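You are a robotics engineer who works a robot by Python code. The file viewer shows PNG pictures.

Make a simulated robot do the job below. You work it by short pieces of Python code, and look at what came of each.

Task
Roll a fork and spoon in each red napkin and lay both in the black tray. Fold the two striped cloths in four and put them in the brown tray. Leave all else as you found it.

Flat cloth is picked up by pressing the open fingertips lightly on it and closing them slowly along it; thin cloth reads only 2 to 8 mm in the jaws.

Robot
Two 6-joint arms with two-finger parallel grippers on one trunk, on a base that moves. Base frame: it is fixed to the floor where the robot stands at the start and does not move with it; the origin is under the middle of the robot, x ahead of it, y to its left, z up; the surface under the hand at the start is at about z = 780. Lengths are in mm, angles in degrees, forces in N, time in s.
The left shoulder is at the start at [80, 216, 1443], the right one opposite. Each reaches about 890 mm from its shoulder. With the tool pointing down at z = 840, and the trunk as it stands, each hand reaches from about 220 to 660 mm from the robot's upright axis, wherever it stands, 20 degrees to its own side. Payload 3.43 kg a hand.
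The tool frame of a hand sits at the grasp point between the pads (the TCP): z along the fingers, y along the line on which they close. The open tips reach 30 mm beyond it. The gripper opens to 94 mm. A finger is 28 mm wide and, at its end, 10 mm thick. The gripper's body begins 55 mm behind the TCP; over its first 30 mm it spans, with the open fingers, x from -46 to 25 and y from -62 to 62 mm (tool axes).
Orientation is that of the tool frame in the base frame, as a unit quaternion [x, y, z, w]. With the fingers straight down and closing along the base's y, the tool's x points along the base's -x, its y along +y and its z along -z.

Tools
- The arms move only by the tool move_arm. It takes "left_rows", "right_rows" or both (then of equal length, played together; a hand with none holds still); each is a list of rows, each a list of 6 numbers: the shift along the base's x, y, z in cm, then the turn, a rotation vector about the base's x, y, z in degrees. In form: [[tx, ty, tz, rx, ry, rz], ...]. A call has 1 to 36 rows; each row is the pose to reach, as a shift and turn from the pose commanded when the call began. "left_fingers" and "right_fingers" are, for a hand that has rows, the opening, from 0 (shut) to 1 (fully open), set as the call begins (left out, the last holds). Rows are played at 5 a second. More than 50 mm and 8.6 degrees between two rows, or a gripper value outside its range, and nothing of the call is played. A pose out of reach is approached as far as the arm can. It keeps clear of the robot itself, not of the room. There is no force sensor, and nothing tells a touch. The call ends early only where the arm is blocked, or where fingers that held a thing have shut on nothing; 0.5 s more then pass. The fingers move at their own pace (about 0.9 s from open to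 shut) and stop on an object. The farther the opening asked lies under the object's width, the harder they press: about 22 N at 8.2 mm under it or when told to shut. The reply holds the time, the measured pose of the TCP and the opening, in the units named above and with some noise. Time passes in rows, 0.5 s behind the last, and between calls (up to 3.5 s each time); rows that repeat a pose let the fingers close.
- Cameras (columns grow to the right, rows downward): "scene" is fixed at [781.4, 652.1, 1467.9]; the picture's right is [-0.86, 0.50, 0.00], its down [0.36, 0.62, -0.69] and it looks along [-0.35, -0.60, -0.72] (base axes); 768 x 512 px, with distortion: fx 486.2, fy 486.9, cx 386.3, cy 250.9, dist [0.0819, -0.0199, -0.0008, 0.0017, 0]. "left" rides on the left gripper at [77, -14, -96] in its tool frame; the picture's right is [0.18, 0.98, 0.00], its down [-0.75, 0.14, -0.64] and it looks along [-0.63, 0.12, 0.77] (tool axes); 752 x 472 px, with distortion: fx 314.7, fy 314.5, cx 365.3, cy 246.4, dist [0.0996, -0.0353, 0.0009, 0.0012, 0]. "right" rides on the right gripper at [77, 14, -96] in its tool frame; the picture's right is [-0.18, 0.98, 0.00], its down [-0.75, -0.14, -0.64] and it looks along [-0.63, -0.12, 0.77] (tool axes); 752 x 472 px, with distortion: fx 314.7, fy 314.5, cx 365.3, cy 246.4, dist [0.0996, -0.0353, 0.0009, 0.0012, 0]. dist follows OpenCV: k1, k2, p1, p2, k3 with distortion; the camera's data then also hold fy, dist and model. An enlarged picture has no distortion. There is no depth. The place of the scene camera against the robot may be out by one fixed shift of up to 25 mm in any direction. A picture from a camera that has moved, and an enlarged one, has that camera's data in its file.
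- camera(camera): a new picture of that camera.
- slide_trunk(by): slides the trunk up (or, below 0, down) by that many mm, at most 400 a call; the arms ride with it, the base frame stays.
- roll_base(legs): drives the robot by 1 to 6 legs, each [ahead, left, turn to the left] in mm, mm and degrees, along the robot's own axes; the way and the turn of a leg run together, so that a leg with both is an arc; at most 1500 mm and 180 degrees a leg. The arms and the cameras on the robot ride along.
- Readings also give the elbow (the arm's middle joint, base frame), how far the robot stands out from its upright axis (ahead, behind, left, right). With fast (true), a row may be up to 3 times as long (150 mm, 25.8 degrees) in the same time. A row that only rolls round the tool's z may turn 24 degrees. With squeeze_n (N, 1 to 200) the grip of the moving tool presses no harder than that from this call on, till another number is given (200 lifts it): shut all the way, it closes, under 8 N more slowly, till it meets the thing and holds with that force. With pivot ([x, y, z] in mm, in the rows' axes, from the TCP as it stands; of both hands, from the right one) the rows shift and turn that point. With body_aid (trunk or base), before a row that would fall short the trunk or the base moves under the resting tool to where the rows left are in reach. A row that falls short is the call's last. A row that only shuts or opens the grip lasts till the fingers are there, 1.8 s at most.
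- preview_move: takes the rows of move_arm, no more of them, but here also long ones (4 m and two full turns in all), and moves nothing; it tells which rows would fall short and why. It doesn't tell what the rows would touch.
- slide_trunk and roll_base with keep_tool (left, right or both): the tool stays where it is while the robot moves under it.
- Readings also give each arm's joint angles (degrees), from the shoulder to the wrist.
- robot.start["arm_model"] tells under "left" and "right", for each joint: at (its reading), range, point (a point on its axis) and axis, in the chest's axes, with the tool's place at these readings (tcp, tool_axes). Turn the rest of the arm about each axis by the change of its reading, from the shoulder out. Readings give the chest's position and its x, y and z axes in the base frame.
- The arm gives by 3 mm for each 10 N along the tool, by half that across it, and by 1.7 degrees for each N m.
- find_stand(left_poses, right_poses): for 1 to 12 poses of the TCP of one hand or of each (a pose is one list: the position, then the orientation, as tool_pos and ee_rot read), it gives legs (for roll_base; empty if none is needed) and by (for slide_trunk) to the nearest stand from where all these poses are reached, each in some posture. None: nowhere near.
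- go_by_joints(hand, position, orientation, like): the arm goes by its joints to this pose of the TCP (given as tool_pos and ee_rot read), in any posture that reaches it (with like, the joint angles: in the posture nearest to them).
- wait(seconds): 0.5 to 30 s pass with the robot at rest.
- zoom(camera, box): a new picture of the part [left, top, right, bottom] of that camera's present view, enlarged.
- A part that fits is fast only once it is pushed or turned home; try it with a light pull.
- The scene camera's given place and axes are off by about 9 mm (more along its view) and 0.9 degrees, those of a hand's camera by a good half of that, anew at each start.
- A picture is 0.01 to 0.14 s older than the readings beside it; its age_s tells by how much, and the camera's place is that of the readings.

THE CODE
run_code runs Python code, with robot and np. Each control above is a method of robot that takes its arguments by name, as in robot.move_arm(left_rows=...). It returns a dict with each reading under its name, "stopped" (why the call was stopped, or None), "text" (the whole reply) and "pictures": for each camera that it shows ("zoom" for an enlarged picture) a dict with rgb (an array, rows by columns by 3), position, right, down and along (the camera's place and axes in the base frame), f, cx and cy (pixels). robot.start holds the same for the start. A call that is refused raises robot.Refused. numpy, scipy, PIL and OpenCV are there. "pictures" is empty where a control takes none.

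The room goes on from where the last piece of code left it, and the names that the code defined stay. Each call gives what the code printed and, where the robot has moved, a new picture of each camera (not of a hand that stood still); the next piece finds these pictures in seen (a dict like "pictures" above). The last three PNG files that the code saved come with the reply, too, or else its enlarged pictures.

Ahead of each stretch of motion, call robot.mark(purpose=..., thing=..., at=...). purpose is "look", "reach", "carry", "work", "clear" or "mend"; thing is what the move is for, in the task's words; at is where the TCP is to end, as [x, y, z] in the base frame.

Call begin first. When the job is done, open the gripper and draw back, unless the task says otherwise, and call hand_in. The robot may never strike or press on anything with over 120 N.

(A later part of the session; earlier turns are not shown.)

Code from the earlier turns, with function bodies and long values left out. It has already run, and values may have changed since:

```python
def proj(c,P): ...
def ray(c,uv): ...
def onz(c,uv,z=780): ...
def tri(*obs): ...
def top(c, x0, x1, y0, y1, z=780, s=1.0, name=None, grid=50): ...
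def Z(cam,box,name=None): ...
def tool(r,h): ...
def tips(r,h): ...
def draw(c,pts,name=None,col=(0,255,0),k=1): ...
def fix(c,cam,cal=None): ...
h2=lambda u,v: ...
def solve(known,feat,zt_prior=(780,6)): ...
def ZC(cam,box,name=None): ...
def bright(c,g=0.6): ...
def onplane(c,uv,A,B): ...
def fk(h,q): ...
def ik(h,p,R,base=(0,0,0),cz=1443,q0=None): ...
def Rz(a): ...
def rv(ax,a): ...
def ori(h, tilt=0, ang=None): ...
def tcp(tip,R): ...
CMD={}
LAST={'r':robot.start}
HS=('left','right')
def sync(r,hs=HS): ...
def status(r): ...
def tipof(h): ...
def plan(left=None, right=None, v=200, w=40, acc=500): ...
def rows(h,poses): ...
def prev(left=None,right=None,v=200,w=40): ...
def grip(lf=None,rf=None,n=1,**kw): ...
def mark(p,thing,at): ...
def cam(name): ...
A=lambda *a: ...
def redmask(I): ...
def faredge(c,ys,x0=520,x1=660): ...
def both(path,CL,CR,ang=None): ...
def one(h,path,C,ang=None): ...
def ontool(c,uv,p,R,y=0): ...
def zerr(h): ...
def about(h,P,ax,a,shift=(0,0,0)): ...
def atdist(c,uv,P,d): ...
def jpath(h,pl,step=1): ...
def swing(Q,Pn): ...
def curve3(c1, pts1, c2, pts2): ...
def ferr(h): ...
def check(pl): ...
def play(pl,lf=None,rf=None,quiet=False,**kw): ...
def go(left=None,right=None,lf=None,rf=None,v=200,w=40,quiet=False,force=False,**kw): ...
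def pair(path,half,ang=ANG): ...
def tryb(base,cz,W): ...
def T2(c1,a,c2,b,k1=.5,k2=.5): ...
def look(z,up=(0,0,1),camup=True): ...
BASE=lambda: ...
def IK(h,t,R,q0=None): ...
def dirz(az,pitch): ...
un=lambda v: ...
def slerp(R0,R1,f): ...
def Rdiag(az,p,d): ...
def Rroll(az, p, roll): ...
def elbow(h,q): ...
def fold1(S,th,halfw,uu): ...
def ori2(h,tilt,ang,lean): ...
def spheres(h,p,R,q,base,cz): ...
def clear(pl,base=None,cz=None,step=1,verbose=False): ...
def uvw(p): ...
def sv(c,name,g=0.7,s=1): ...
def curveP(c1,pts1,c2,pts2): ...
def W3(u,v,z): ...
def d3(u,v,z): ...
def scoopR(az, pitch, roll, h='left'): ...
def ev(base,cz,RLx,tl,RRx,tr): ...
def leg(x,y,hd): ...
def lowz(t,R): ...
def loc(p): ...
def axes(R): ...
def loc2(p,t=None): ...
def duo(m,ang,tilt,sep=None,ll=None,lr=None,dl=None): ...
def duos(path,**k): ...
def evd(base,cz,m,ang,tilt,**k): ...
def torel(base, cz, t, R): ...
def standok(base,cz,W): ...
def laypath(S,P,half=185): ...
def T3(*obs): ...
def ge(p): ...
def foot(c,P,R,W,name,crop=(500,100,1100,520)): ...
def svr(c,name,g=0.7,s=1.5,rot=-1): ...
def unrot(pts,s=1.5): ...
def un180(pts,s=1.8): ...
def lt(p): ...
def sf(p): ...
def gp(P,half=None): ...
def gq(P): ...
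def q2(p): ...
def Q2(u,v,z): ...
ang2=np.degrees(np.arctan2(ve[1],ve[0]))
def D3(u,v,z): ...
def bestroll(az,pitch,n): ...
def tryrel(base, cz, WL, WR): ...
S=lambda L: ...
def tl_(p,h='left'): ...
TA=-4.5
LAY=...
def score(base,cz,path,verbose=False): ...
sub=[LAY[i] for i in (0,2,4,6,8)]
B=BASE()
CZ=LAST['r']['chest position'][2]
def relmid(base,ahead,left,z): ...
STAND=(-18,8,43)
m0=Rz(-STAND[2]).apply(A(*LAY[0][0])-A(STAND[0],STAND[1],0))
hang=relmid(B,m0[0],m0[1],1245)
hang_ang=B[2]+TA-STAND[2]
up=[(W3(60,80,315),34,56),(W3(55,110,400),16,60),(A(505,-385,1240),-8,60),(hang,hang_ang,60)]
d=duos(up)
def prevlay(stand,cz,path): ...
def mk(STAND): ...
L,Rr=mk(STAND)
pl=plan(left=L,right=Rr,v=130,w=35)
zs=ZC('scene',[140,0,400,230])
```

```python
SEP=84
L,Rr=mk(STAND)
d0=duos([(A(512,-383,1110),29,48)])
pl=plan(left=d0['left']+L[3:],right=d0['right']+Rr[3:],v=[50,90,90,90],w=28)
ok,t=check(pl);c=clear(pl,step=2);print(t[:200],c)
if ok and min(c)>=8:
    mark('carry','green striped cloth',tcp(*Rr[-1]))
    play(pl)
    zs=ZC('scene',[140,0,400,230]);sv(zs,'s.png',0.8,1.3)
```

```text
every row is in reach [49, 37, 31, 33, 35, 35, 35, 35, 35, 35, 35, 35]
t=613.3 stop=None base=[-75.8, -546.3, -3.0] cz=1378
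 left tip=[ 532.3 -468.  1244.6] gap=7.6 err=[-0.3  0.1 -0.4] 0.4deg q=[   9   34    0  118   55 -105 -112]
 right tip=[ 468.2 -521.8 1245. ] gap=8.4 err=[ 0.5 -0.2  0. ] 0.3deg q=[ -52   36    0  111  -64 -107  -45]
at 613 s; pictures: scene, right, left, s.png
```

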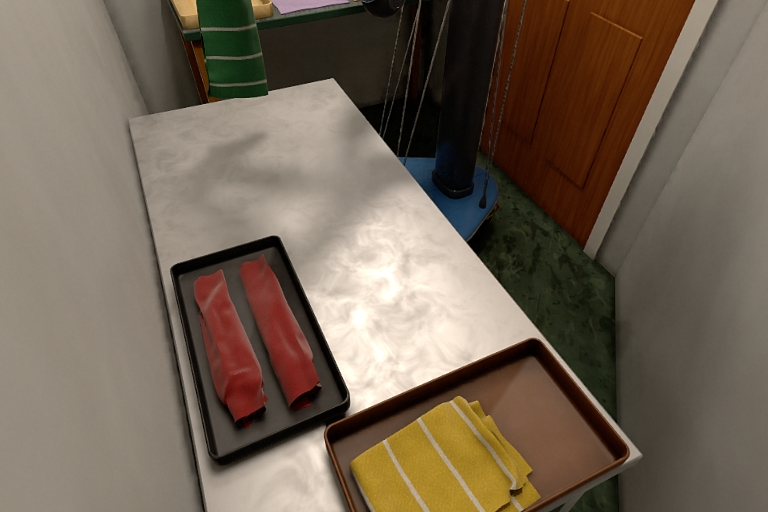

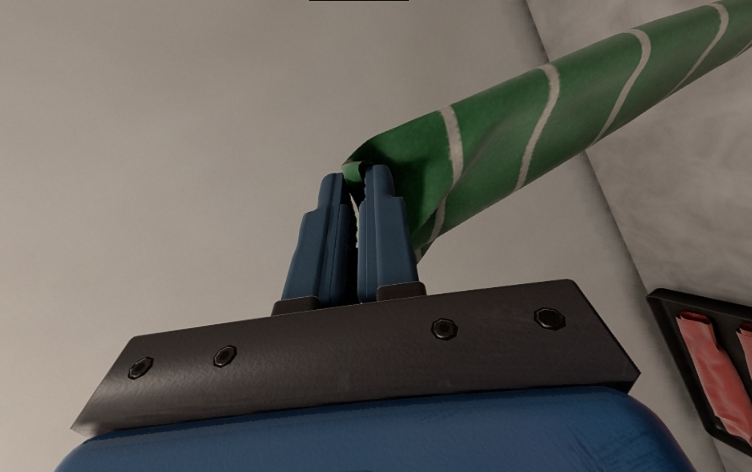

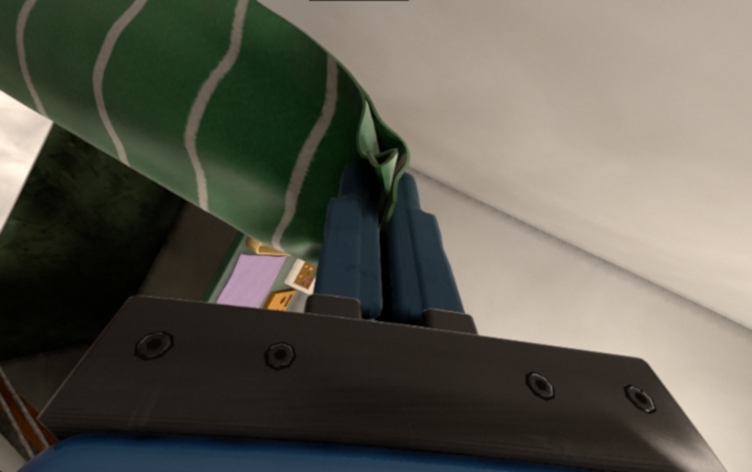

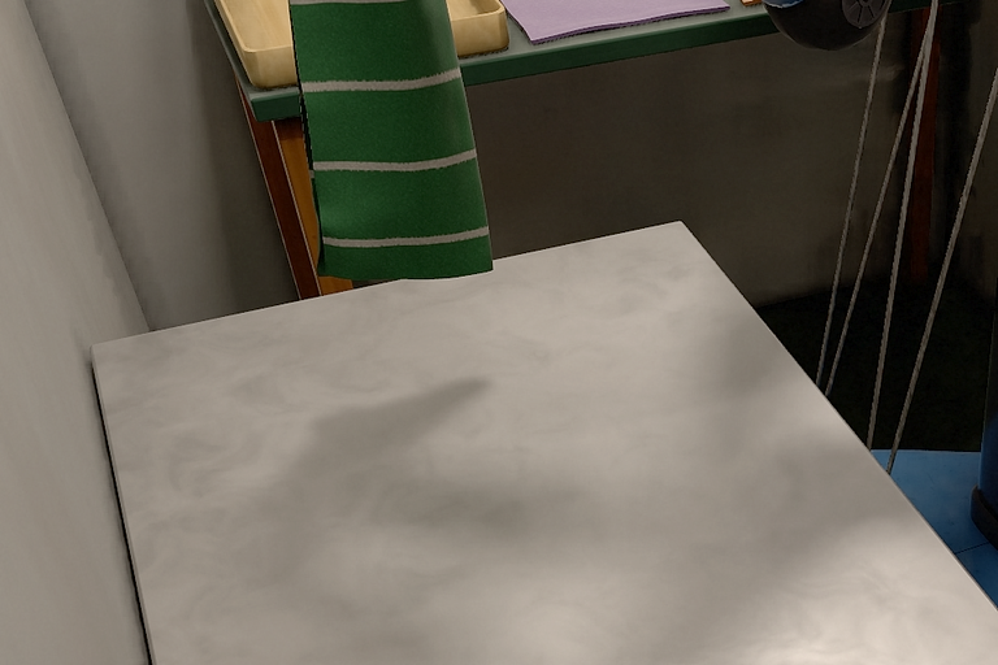

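```python
print([l for l in LAST['r']['text'].split('\n') if 'stands out' in l or 'elbow' in l])
def onplane(c,uv,p0,n):
    d=ray(c,uv)[0];return c['position']+d*((p0-c['position'])@n)/(d@n)
mid=(tipof('left')+tipof('right'))/2;fw=Rz(-50.5).apply([1,0,0]);lf_=Rz(-50.5).apply([0,1,0])
for off in (0,20,40):
    print(off,[np.round([(p-mid)@lf_,p[2]]).tolist() for p in [onplane(zs,(a/1.3,b/1.3),mid+off*fw,fw) for a,b in ((319,275),(410,279),(493,270))]])
print(leg(*STAND))
```

```text
['left_elbow: [247.0, -311.0, 1098.0]', 'right_elbow: [153.0, -579.0, 1108.0]', 'stands out: [620.0, 400.0, 370.0, 360.0]']
0 [[170.0, 931.0], [69.0, 876.0], [-46.0, 826.0]]
20 [[148.0, 915.0], [44.0, 859.0], [-74.0, 808.0]]
40 [[126.0, 900.0], [19.0, 842.0], [-103.0, 789.0]]
[243.89599892684362, 501.10285541740524, 46.0]
at 613 s; pictures: none, as the robot has not moved
```

```python
print([onz(zs,[(a/1.3,b/1.3)],850)[0] for a,b in ((319,275),(410,279),(493,270))],mid)
mark('carry','green striped cloth to the brown tray',(345,458,1260))
r=robot.roll_base(legs=[leg(*STAND)]);print(r['stopped']);sync(r);status(r)
r=robot.wait(seconds=1.0);sync(r);status(r)
cs=cam('scene');sv(cs,'s.png',0.9,1.5)
```

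```text
[array([ 607.9, -542.5,  850. ]), array([ 543.3, -499.1,  850. ]), array([ 477.1, -479.8,  850. ])] [ 500.06389863 -494.92408082 1245.        ]
None
t=617.2 stop=None base=[-13.9, -3.6, 41.9] cz=1378
 left tip=[ 364.1  479.6 1244.2] gap=7.6 err=[0. 0. 0.] 0.0deg q=[   9   34    0  118   55 -105 -112]
 right tip=[ 356.5  396.1 1245. ] gap=8.5 err=[0. 0. 0.] 0.0deg q=[ -52   36    0  111  -64 -107  -45]
t=618.2 stop=None base=[-13.8, -3.8, 41.8] cz=1378
 left tip=[ 365.   477.6 1244.1] gap=7.6 err=[0. 0. 0.] 0.0deg q=[   9   34    0  118   55 -105 -112]
 right tip=[ 357.2  394.6 1245.3] gap=8.5 err=[0. 0. 0.] 0.0deg q=[ -52   36    0  111  -64 -107  -45]
at 618 s; pictures: scene, right, left, s.png
```

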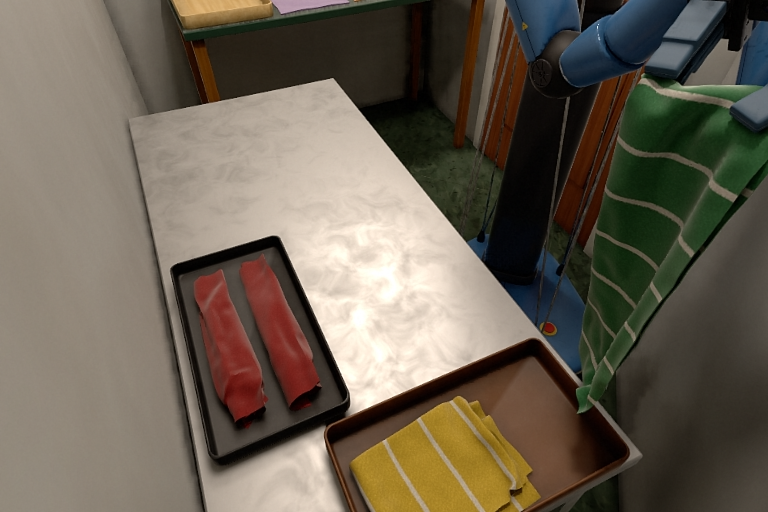

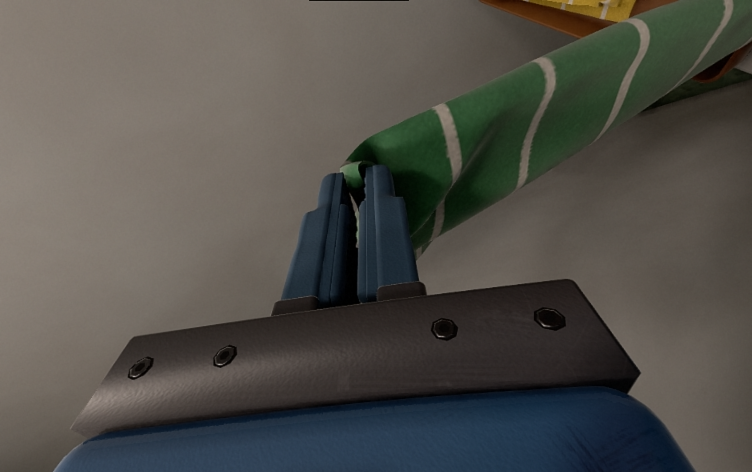

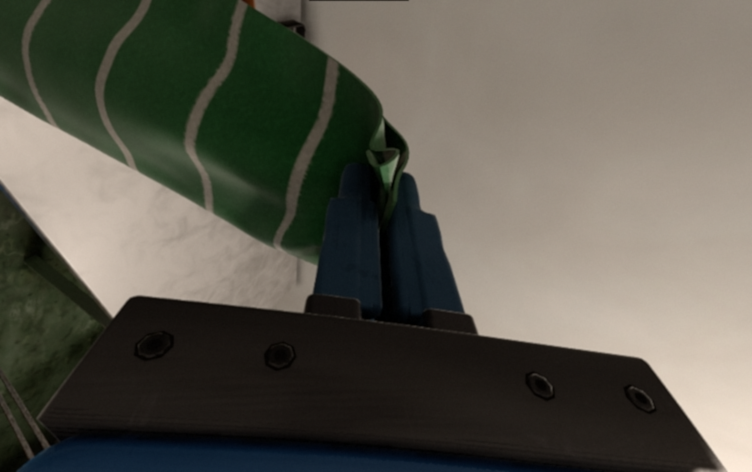

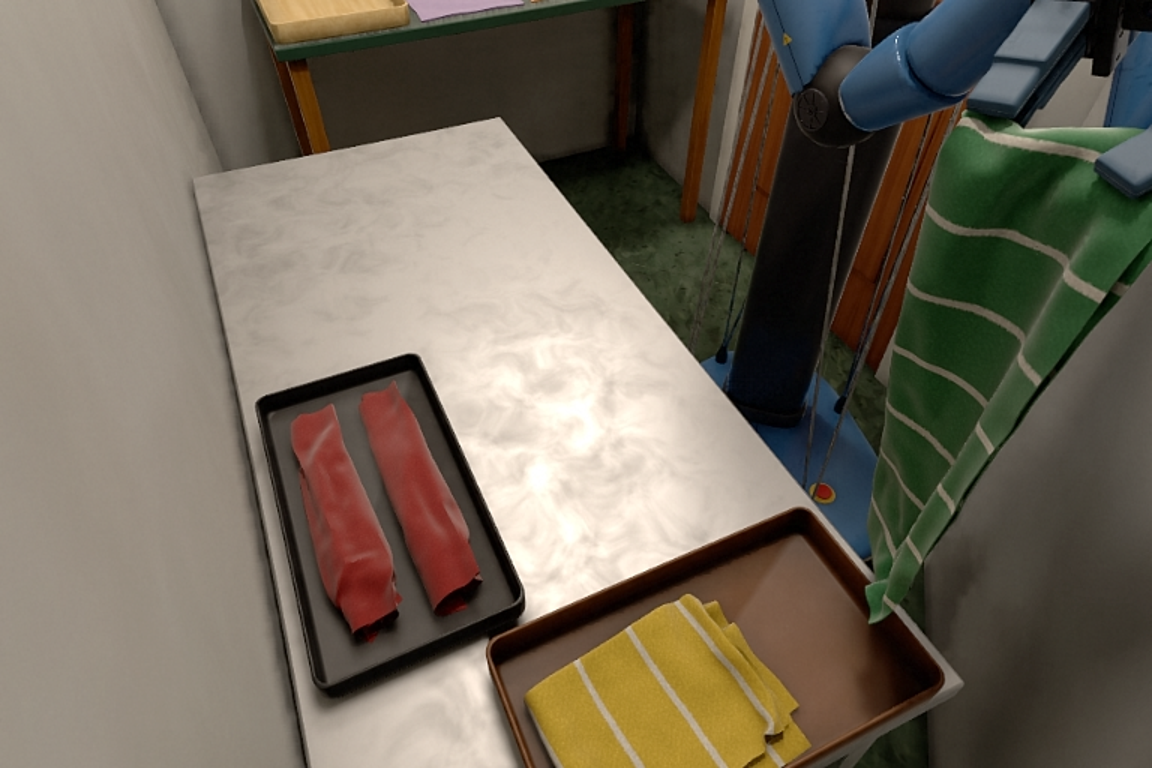

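```python
zs=ZC('scene',[520,260,700,440]);sv(zs,'s.png',0.8,1.5)
zs2=ZC('scene',[500,50,768,430]);sv(zs2,'s2.png',0.8,1.8)
cl=cam('left');cr=cam('right');sv(cr,'r.png',0.7,1.5)
for z in (830,850,870): print(z,onz(cs,[(579,347),(583,413),(600,398)],z))
```

```text
830 [[327.2 428.6 830. ]
 [399.5 506.5 830. ]
 [363.  501.9 830. ]]
850 [[341.7 435.3 850. ]
 [411.8 510.7 850. ]
 [376.4 506.2 850. ]]
870 [[356.3 441.9 870. ]
 [424.1 514.9 870. ]
 [389.8 510.5 870. ]]
at 622 s; pictures: s.png, s2.png, r.png
```

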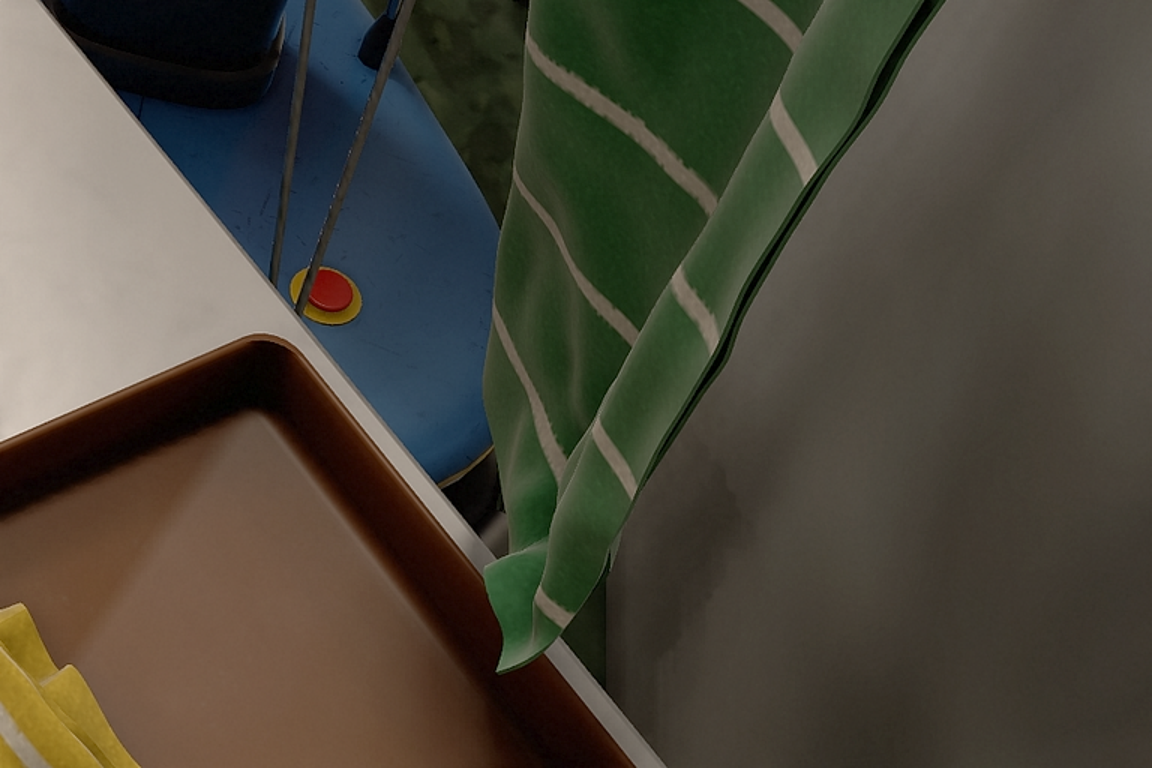

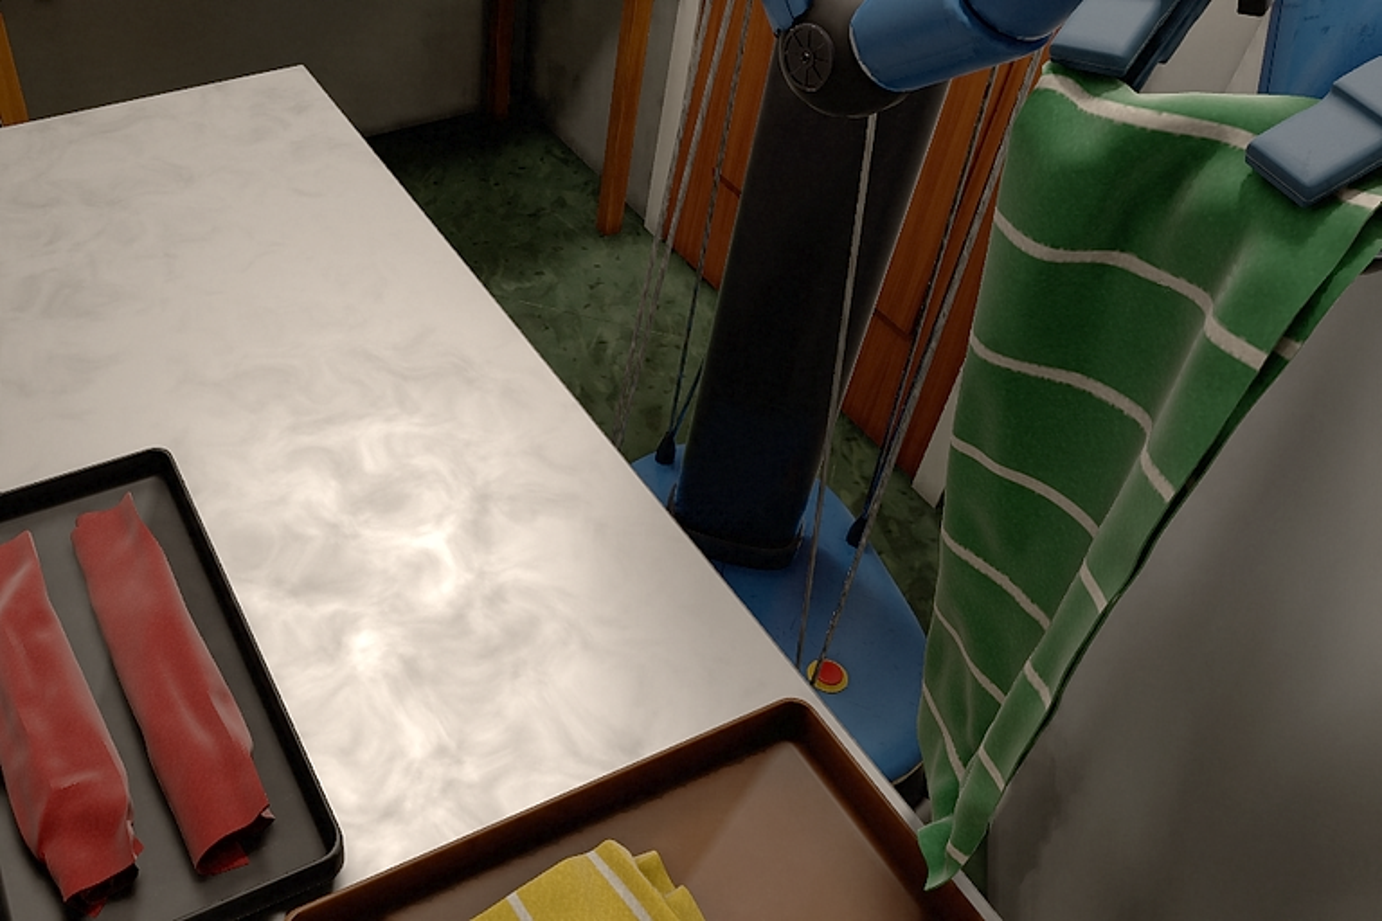

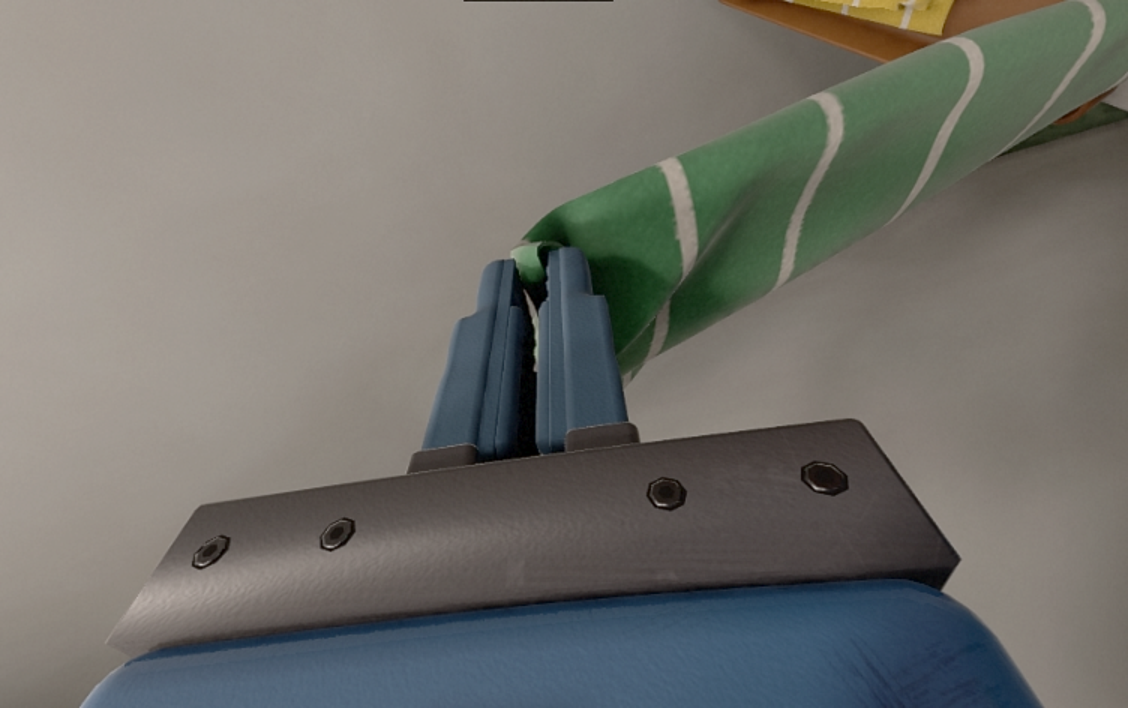

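```python
ST={2:[(995,215),(1030,250),(1075,257),(1130,263),(1180,285),(1212,305),(1208,330),(1262,362),(1295,350)],
3:[(972,342),(1010,368),(1080,382),(1130,405),(1148,425),(1143,458),(1170,497)],
4:[(952,440),(1000,470),(1060,497),(1095,530),(1083,568),(1104,607)],
5:[(943,533),(990,570),(1030,600),(1047,625),(1028,665),(1050,703)],
6:[(935,610),(965,660),(1000,700),(982,752),(1003,789)],
7:[(924,687),(945,740),(962,777),(948,846),(964,863)]}
for k_,P in ST.items():
    z=1192-59.5*(k_-2);Q=onz(zs2,[(a/1.8,b/1.8) for a,b in P],z)
    print(k_,z,[tuple(np.round(q[:2]).astype(int).tolist()) for q in Q],round(np.linalg.norm(np.diff(Q,axis=0),axis=1).sum()))
for h in HS: print(h,np.round(tipof(h)),np.round(proj(cs,tipof(h))))
# fold edge from the right camera
for a,b in [((995,215),(668,160)),((972,342),(820,95)),((952,440),(958,39)),((943,533),(1090,2))]:
    T3((zs2,a,1/1.8),(cr,b,1/1.5))
for a,b in [((1295,350),(335,57))]:
    T3((zs2,a,1/1.8),(cl,b,1))
```

```text
2 1192.0 [(383, 394), (390, 417), (379, 429), (363, 442), (359, 461), (359, 475), (373, 483), (372, 504), (356, 506)] 149
3 1132.5 [(380, 404), (379, 424), (360, 445), (354, 465), (358, 476), (376, 488), (385, 507)] 124
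4 1073.0 [(370, 409), (366, 434), (356, 459), (358, 480), (381, 492), (391, 511)] 121
5 1013.5 [(362, 420), (360, 448), (358, 471), (363, 486), (389, 497), (396, 516)] 116
6 954.0 [(351, 428), (362, 460), (365, 486), (396, 503), (403, 522)] 116
7 894.5 [(347, 441), (362, 472), (372, 493), (408, 518), (408, 528)] 113
left [ 365.  478. 1244.] [746. 126.]
right [ 357.  395. 1245.] [664.  79.]
[ 372.1  387.8 1185. ] [1. 1.]
[ 367.4  397.5 1122.9] [0.6 0.6]
[ 360.1  404.3 1064.4] [1.1 1.1]
[ 349.   415.1 1001.6] [1.8 1.8]
[ 383.3  515.6 1208.1] [1.7 1.7]
at 622 s; pictures: none, as the robot has not moved
```

```python
def duo2(m,ang,tilt,sdir,dz,sep=None):
    # sdir: direction in which the strip leaves the hands, degrees from straight down toward +ang; the left hand is dz further along it
    (a,Ra),(b,Rb)=duo(m,ang,tilt,sep=sep)
    s_=Rz(ang).apply([np.sin(np.radians(sdir)),0,-np.cos(np.radians(sdir))])
    return (a+dz/2*s_,Ra),(b-dz/2*s_,Rb)
def duos2(path,**k):
    d=[duo2(*p,**k) for p in path];return dict(left=[x[0] for x in d],right=[x[1] for x in d])
d=duos2([((392,458,1225),TA+3,55,0,14)])
pl=plan(**d,v=50,w=20);ok,t=check(pl);c=clear(pl);print(t[:200],c)
if ok:
    mark('carry','green striped cloth into the brown tray',tcp(*d['right'][-1]))
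    play(pl);sync(LAST['r'])
```

```text
every row is in reach [34, 34, 35, 35, 36, 36, 37, 37]
t=623.3 stop=None base=[-13.8, -3.7, 41.9] cz=1378
 left tip=[ 393.6  500.7 1218.3] gap=7.6 err=[0.4 0.7 0.2] 0.4deg q=[   6   36    0  111   47 -104 -114]
 right tip=[ 391.5  416.  1231.6] gap=8.5 err=[ 0.6  0.  -0.4] 0.2deg q=[ -46   37    0  110  -53 -105  -45]
at 623 s; pictures: scene, right, left
```

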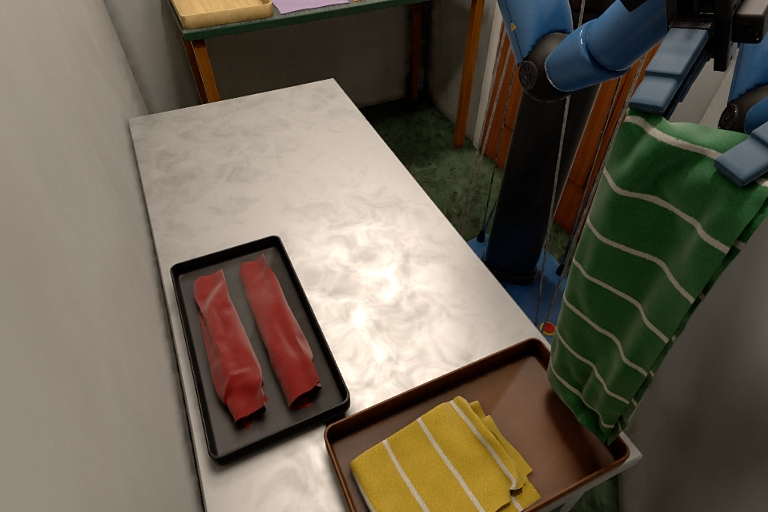

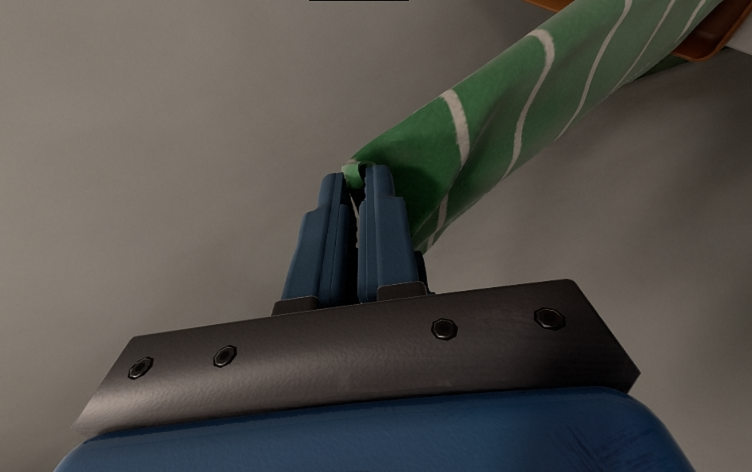

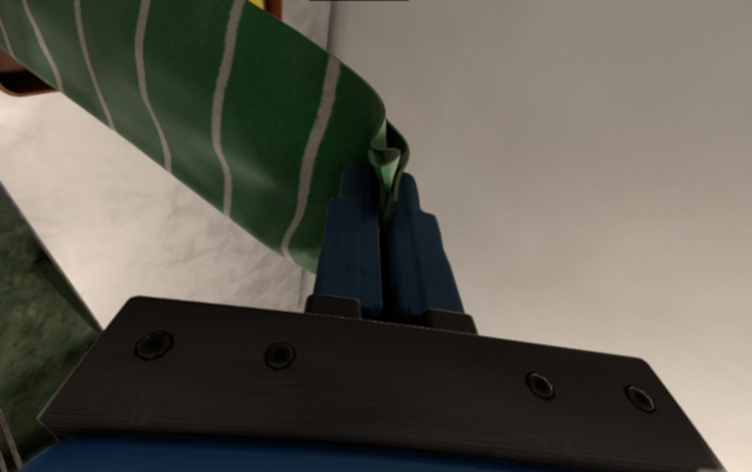

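```python
zs2=ZC('scene',[450,50,768,470]);sv(zs2,'s2.png',0.8,1.8)
zs=ZC('scene',[490,290,670,470]);sv(zs,'s.png',0.8,1.5)
cl=cam('left');cr=cam('right');sv(cr,'r.png',0.7,1.5)
```

```text
at 624 s; pictures: s2.png, s.png, r.png
```

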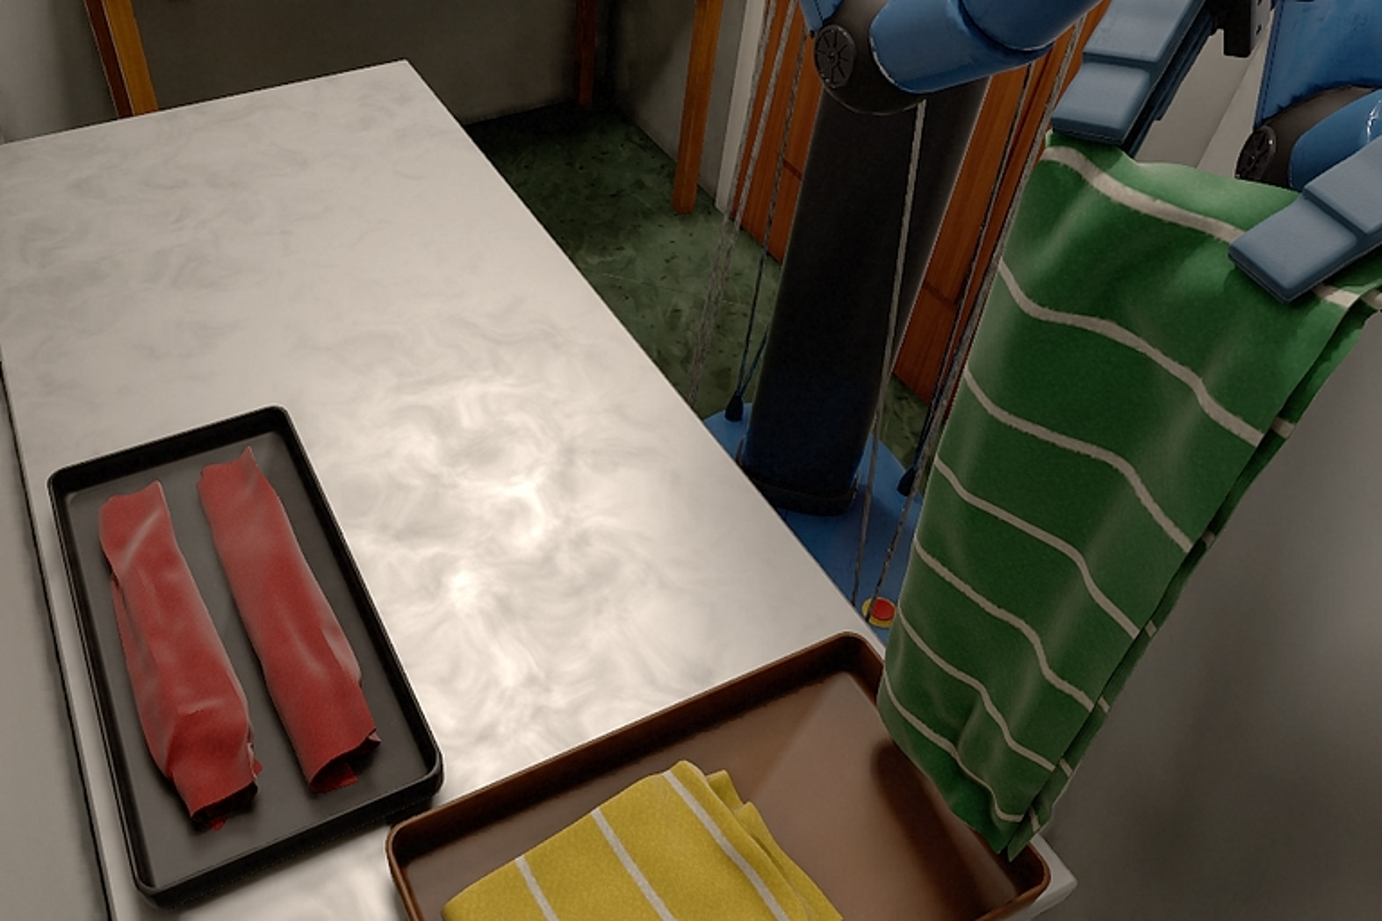

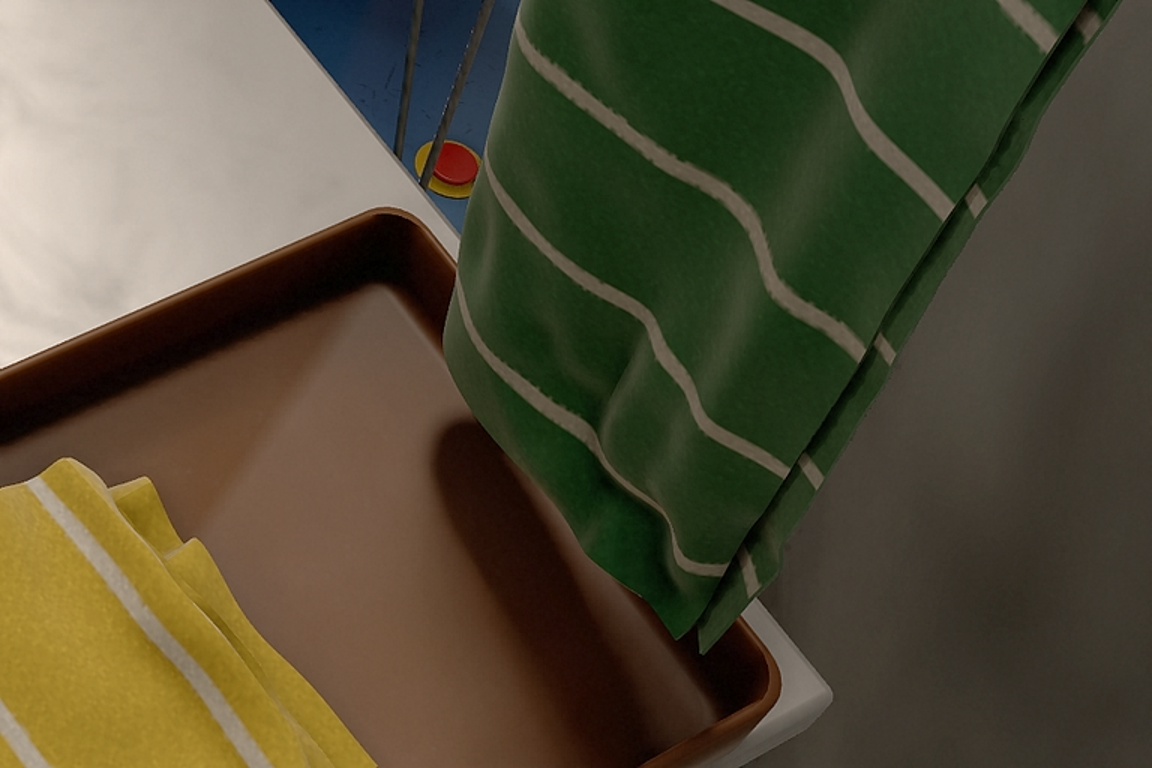

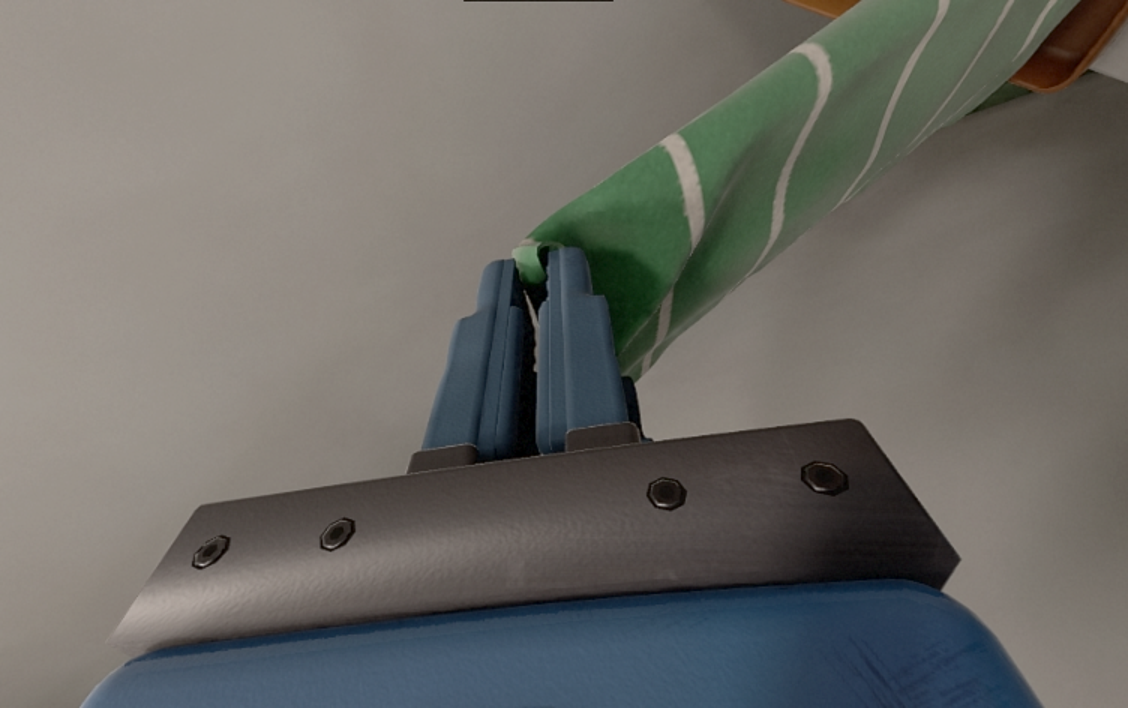

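```python
for z in (825,838,850): print(z,onz(zs,[(a/1.5,b/1.5) for a,b in ((447,365),(585,550),(677,638),(701,653))],z)[:,:2].tolist())
for a,b in [((1003,265),(668,135)),((967,372),(805,43))]:
    T3((zs2,a,1/1.8),(cr,b,1/1.5))
T3((zs2,(1290,430),1/1.8),(cl,(335,57),1))
print('tray floor',onz(zs,[(a/1.5,b/1.5) for a,b in ((383,285),(715,715))],785))
print('rim',onz(zs,[(a/1.5,b/1.5) for a,b in ((395,210),(778,680))],811))
print('yellow',onz(zs,[(a/1.5,b/1.5) for a,b in ((147,478),(195,540),(375,765))],792))
```

```text
825 [[397.4, 439.8], [404.8, 511.0], [400.9, 545.7], [398.1, 552.7]]
838 [[405.4, 443.9], [412.6, 513.6], [408.8, 547.7], [406.0, 554.5]]
850 [[412.7, 447.6], [419.8, 516.0], [416.1, 549.4], [413.3, 556.1]]
[ 403.1  404.7 1168.5] [0.4 0.4]
[ 402.5  408.2 1106.2] [0.1 0.1]
[ 404.9  539.9 1181.6] [1.7 1.7]
tray floor [[370.6 390.5 785. ]
 [385.1 563.8 785. ]]
rim [[361.3 378.  811. ]
 [375.2 568.7 811. ]]
yellow [[496.5 411.5 792. ]
 [496.1 437.3 792. ]
 [493.1 523.2 792. ]]
at 624 s; pictures: none, as the robot has not moved
```

```python
P1=[((386,455,1185),TA+2,55,0,19),((390,455,1166),TA+2,55,0,19),((414,455,1146),TA+2,55,-4,18),((466,455,1110),TA+1,54,-8,17),((540,454,1056),TA+1,52,-10,16),((612,452,1000),TA+1,50,-8,16)]
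d=duos2(P1)
pl=plan(**d,v=[55,45,60,80,90,80],w=20);ok,t=check(pl);c=clear(pl,step=2);print(len(pl['left']),t[:200],c)
if ok:
    mark('work','green striped cloth, lay first half in the brown tray',tcp(*d['right'][-1]))
    play(pl)
    zs=ZC('scene',[330,220,680,512]);sv(zs,'s.png',0.8,1.5)
```

```text
27 every row is in reach [37, 37, 38, 38, 38, 37, 37, 37, 37, 37, 37, 37, 37, 37, 37]
t=630.2 stop=None base=[-13.8, -3.8, 41.9] cz=1378
 left tip=[613.3 493.5 992.6] gap=7.6 err=[-0.2 -0.5  0.5] 0.1deg q=[ -10   52    0   37   41  -56 -142]
 right tip=[ 610.4  409.5 1008.2] gap=8.5 err=[-0.1 -0.6  0.4] 0.3deg q=[-20  28   0  82 -33 -68 -34]
at 630 s; pictures: scene, right, left, s.png
```

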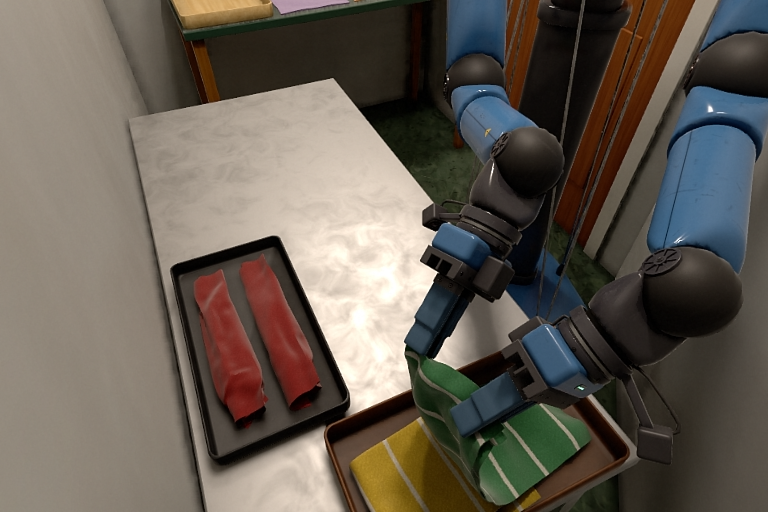

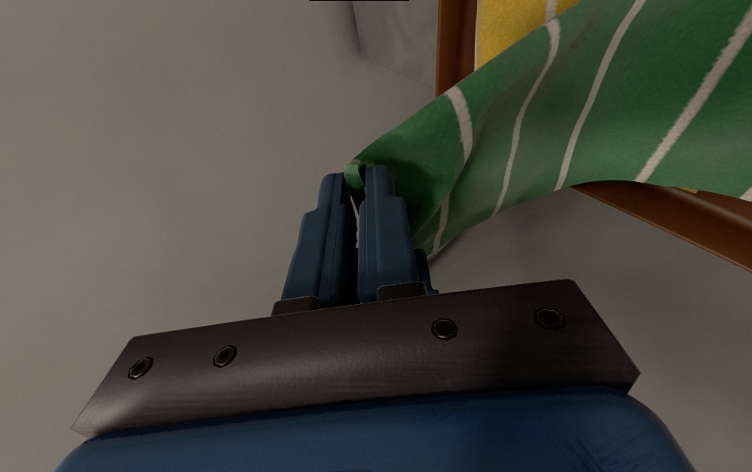

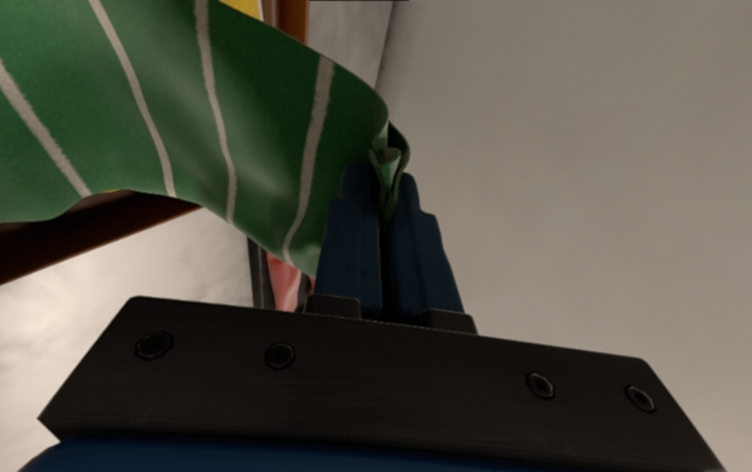

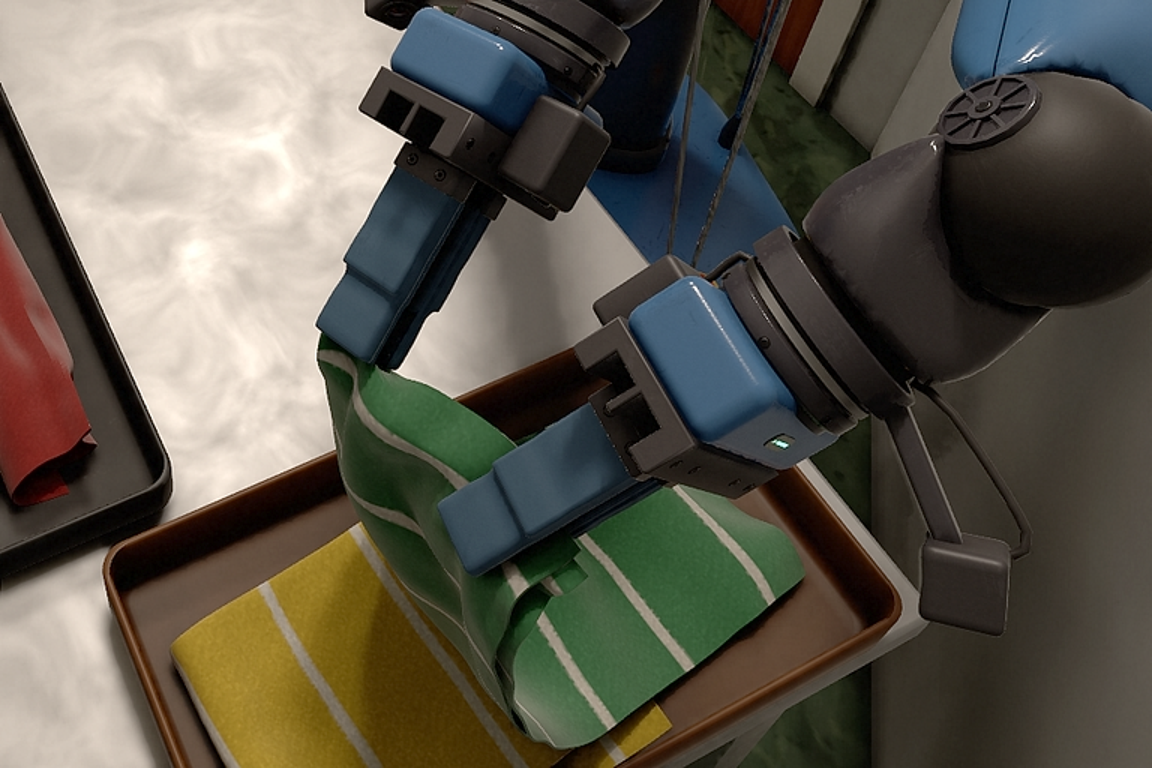

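```python
for n,uv,z in (('corner',(803,575),795),('end',(780,530),797),('end2',(725,500),792),('s7',(770,603),793),('s7b',(677,487),792),('s6',(690,668),797),('s5',(612,725),806),('s6b',(582,537),797)):
    print(n,onz(zs,[(uv[0]/1.5,uv[1]/1.5)],z)[0])
cl=cam('left');cr=cam('right')
for n,a,b in (('s2',(292,261),(437,252)),('s3',(232,221),(497,213)),('s4',(172,196),(560,188)),('s5',(88,195),(640,180))):
    T3((cl,a,1),(cr,b,1))
print(onz(cr,[(640,180),(745,198)],803))
print(onz(cl,[(88,195),(60,212),(0,220)],800))
```

```text
corner [397. 531. 795.]
end [390.7 507.4 797. ]
end2 [401.4 479.  792. ]
s7 [421.7 532.9 793. ]
s7b [419.  460.2 792. ]
s6 [482.1 537.7 797. ]
s5 [536.6 540.6 806. ]
s6b [485.4 458.2 797. ]
[582.6 465.2 982.5] [6.6 6.6]
[575.1 465.7 942.6] [3.5 3.5]
[561.3 465.5 909.6] [0.5 0.5]
[534.4 463.8 886. ] [0.4 0.4]
[[539.4 543.5 803. ]
 [484.6 527.4 803. ]]
[[540.5 399.4 800. ]
 [521.6 394.2 800. ]
 [495.5 403.9 800. ]]
at 630 s; pictures: none, as the robot has not moved
```

```python
P2=[((603,452,980),TA+1,50,0,16),((558,453,968),TA+2,48,12,16),((507,453,943),TA+3,45,30,16),((465,452,906),TA+4,41,48,15),((434,451,864),TA+4,37,65,15),((421,450,834),TA+4,35,80,15),((417,450,816),TA+4,35,90,15)]
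d=duos2(P2)
pl=plan(**d,v=[50,75,85,85,70,50,35],w=20);ok,t=check(pl);c=clear(pl,step=2);print(len(pl['left']),t[:200],c)
print([np.round(d[h][-1][0]) for h in HS],[lowz(*d[h][-1]) for h in HS])
if ok:
    mark('work','green striped cloth, fold in four',tcp(*d['right'][-1]))
    play(pl)
    zs=ZC('scene',[380,280,680,512]);sv(zs,'s.png',0.8,1.5)
```

```text
26 every row is in reach [37, 37, 37, 37, 37, 37, 37, 37, 37, 37, 37, 37, 37, 37]
[array([425., 492., 816.]), array([409., 408., 816.])] [(66, 128), (58, 110)]
t=636.0 stop=None base=[-13.8, -3.7, 41.8] cz=1378
 left tip=[424.6 491.3 816.2] gap=7.6 err=[-0.3 -0.6  0.2] 0.3deg q=[  -3   25    0   61   31  -66 -140]
 right tip=[408.9 408.1 816.8] gap=8.7 err=[-0.3  0.1  0.8] 0.2deg q=[-37  16   0  73 -32 -64  -9]
at 636 s; pictures: scene, right, left, s.png
```

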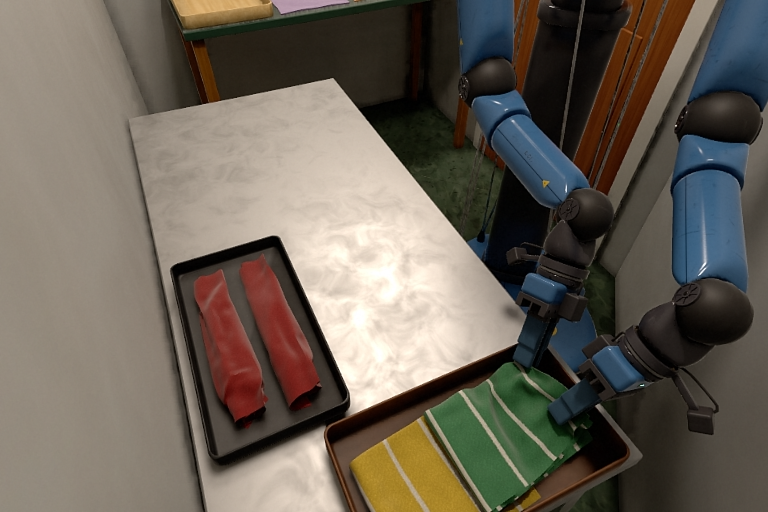

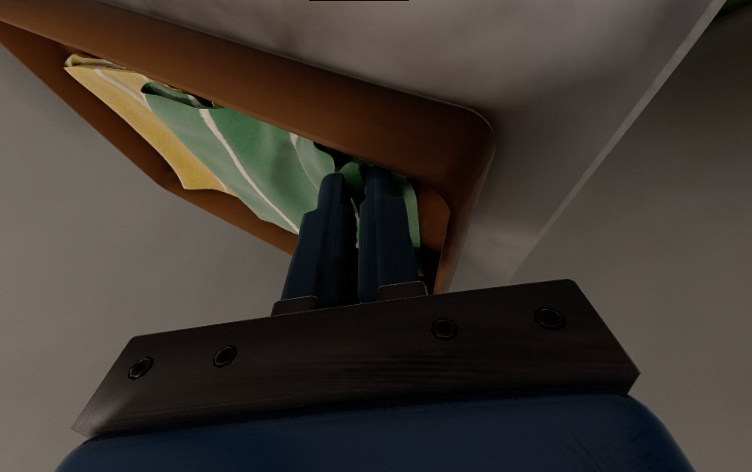

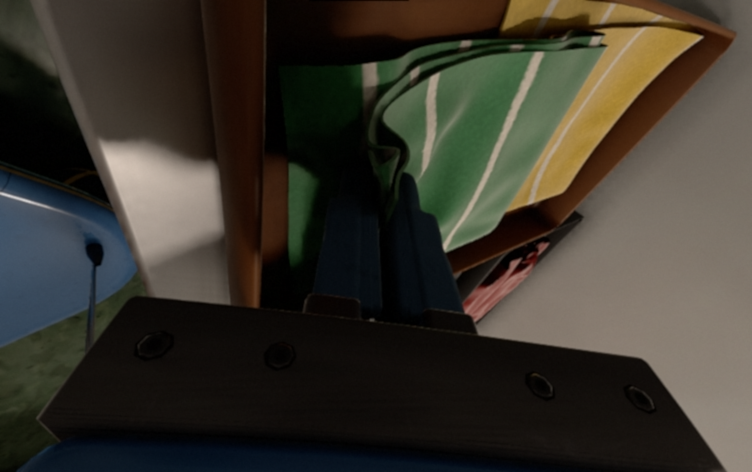

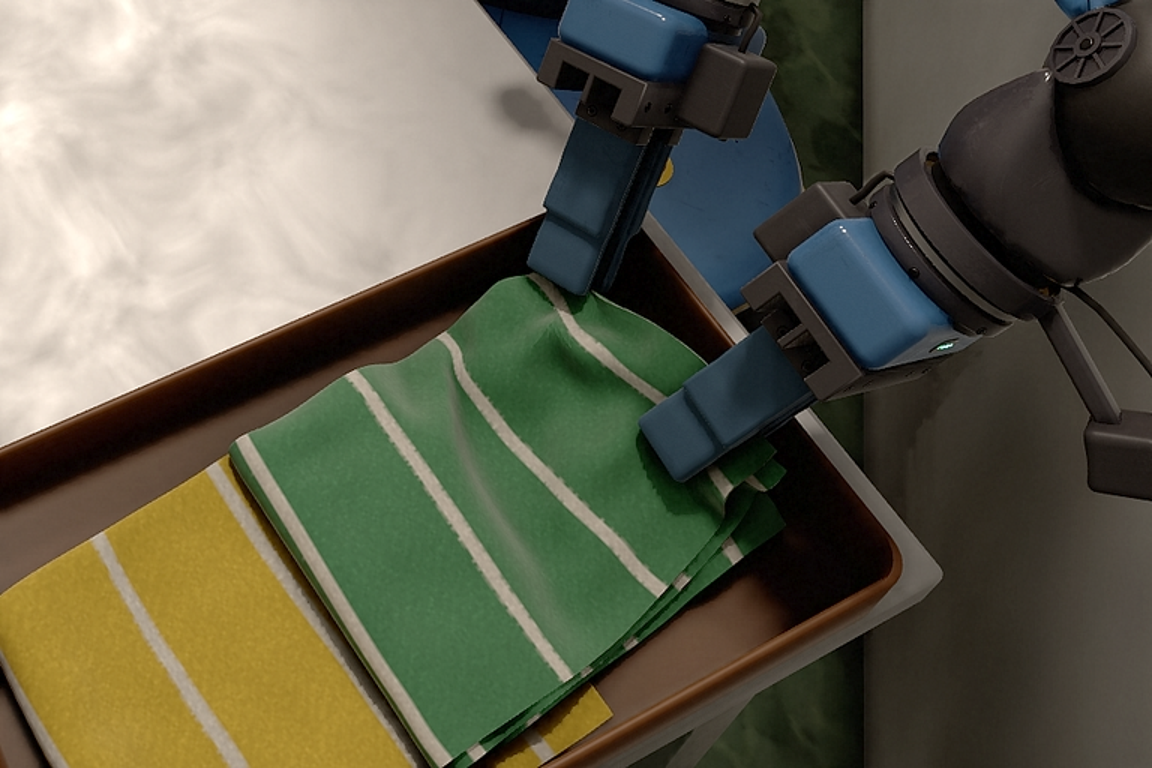

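```python
W={}
for h in HS:
    t=tipof(h);R=CMD[h][1]
    W[h]=[(t+R.apply([0,0,-38])+A(-5,0,-2),R),(t+R.apply([0,0,-70])+A(-5,0,25),R),(t+R.apply([0,0,-100])+A(0,0,90),R)]
pl=plan(**W,v=[45,90,150],w=20)
pl={h:[CMD[h]]*3+pl[h] for h in pl}
ok,t=check(pl);c=clear(pl,step=2);print(t[:200],c)
if ok:
    mark('clear','green striped cloth',tcp(*W['right'][-1]))
    play(pl,lf=22,rf=24)
    zs=ZC('scene',[330,300,660,512]);sv(zs,'s.png',0.8,1.6)
```

```text
every row is in reach [37, 37, 40, 48, 54, 64, 69, 77, 80, 80]
t=640.3 stop=None base=[-13.8, -3.8, 41.8] cz=1378
 left tip=[367.4 505.7 987.3] gap=21.6 err=[-0.8 -0.6  0.1] 0.3deg q=[   3   22    0   96   31  -98 -128]
 right tip=[354.8 373.7 983.1] gap=23.7 err=[-0.2 -0.6  0.1] 0.2deg q=[-43  13   0 108 -31 -94 -20]
at 640 s; pictures: scene, right, left, s.png
```

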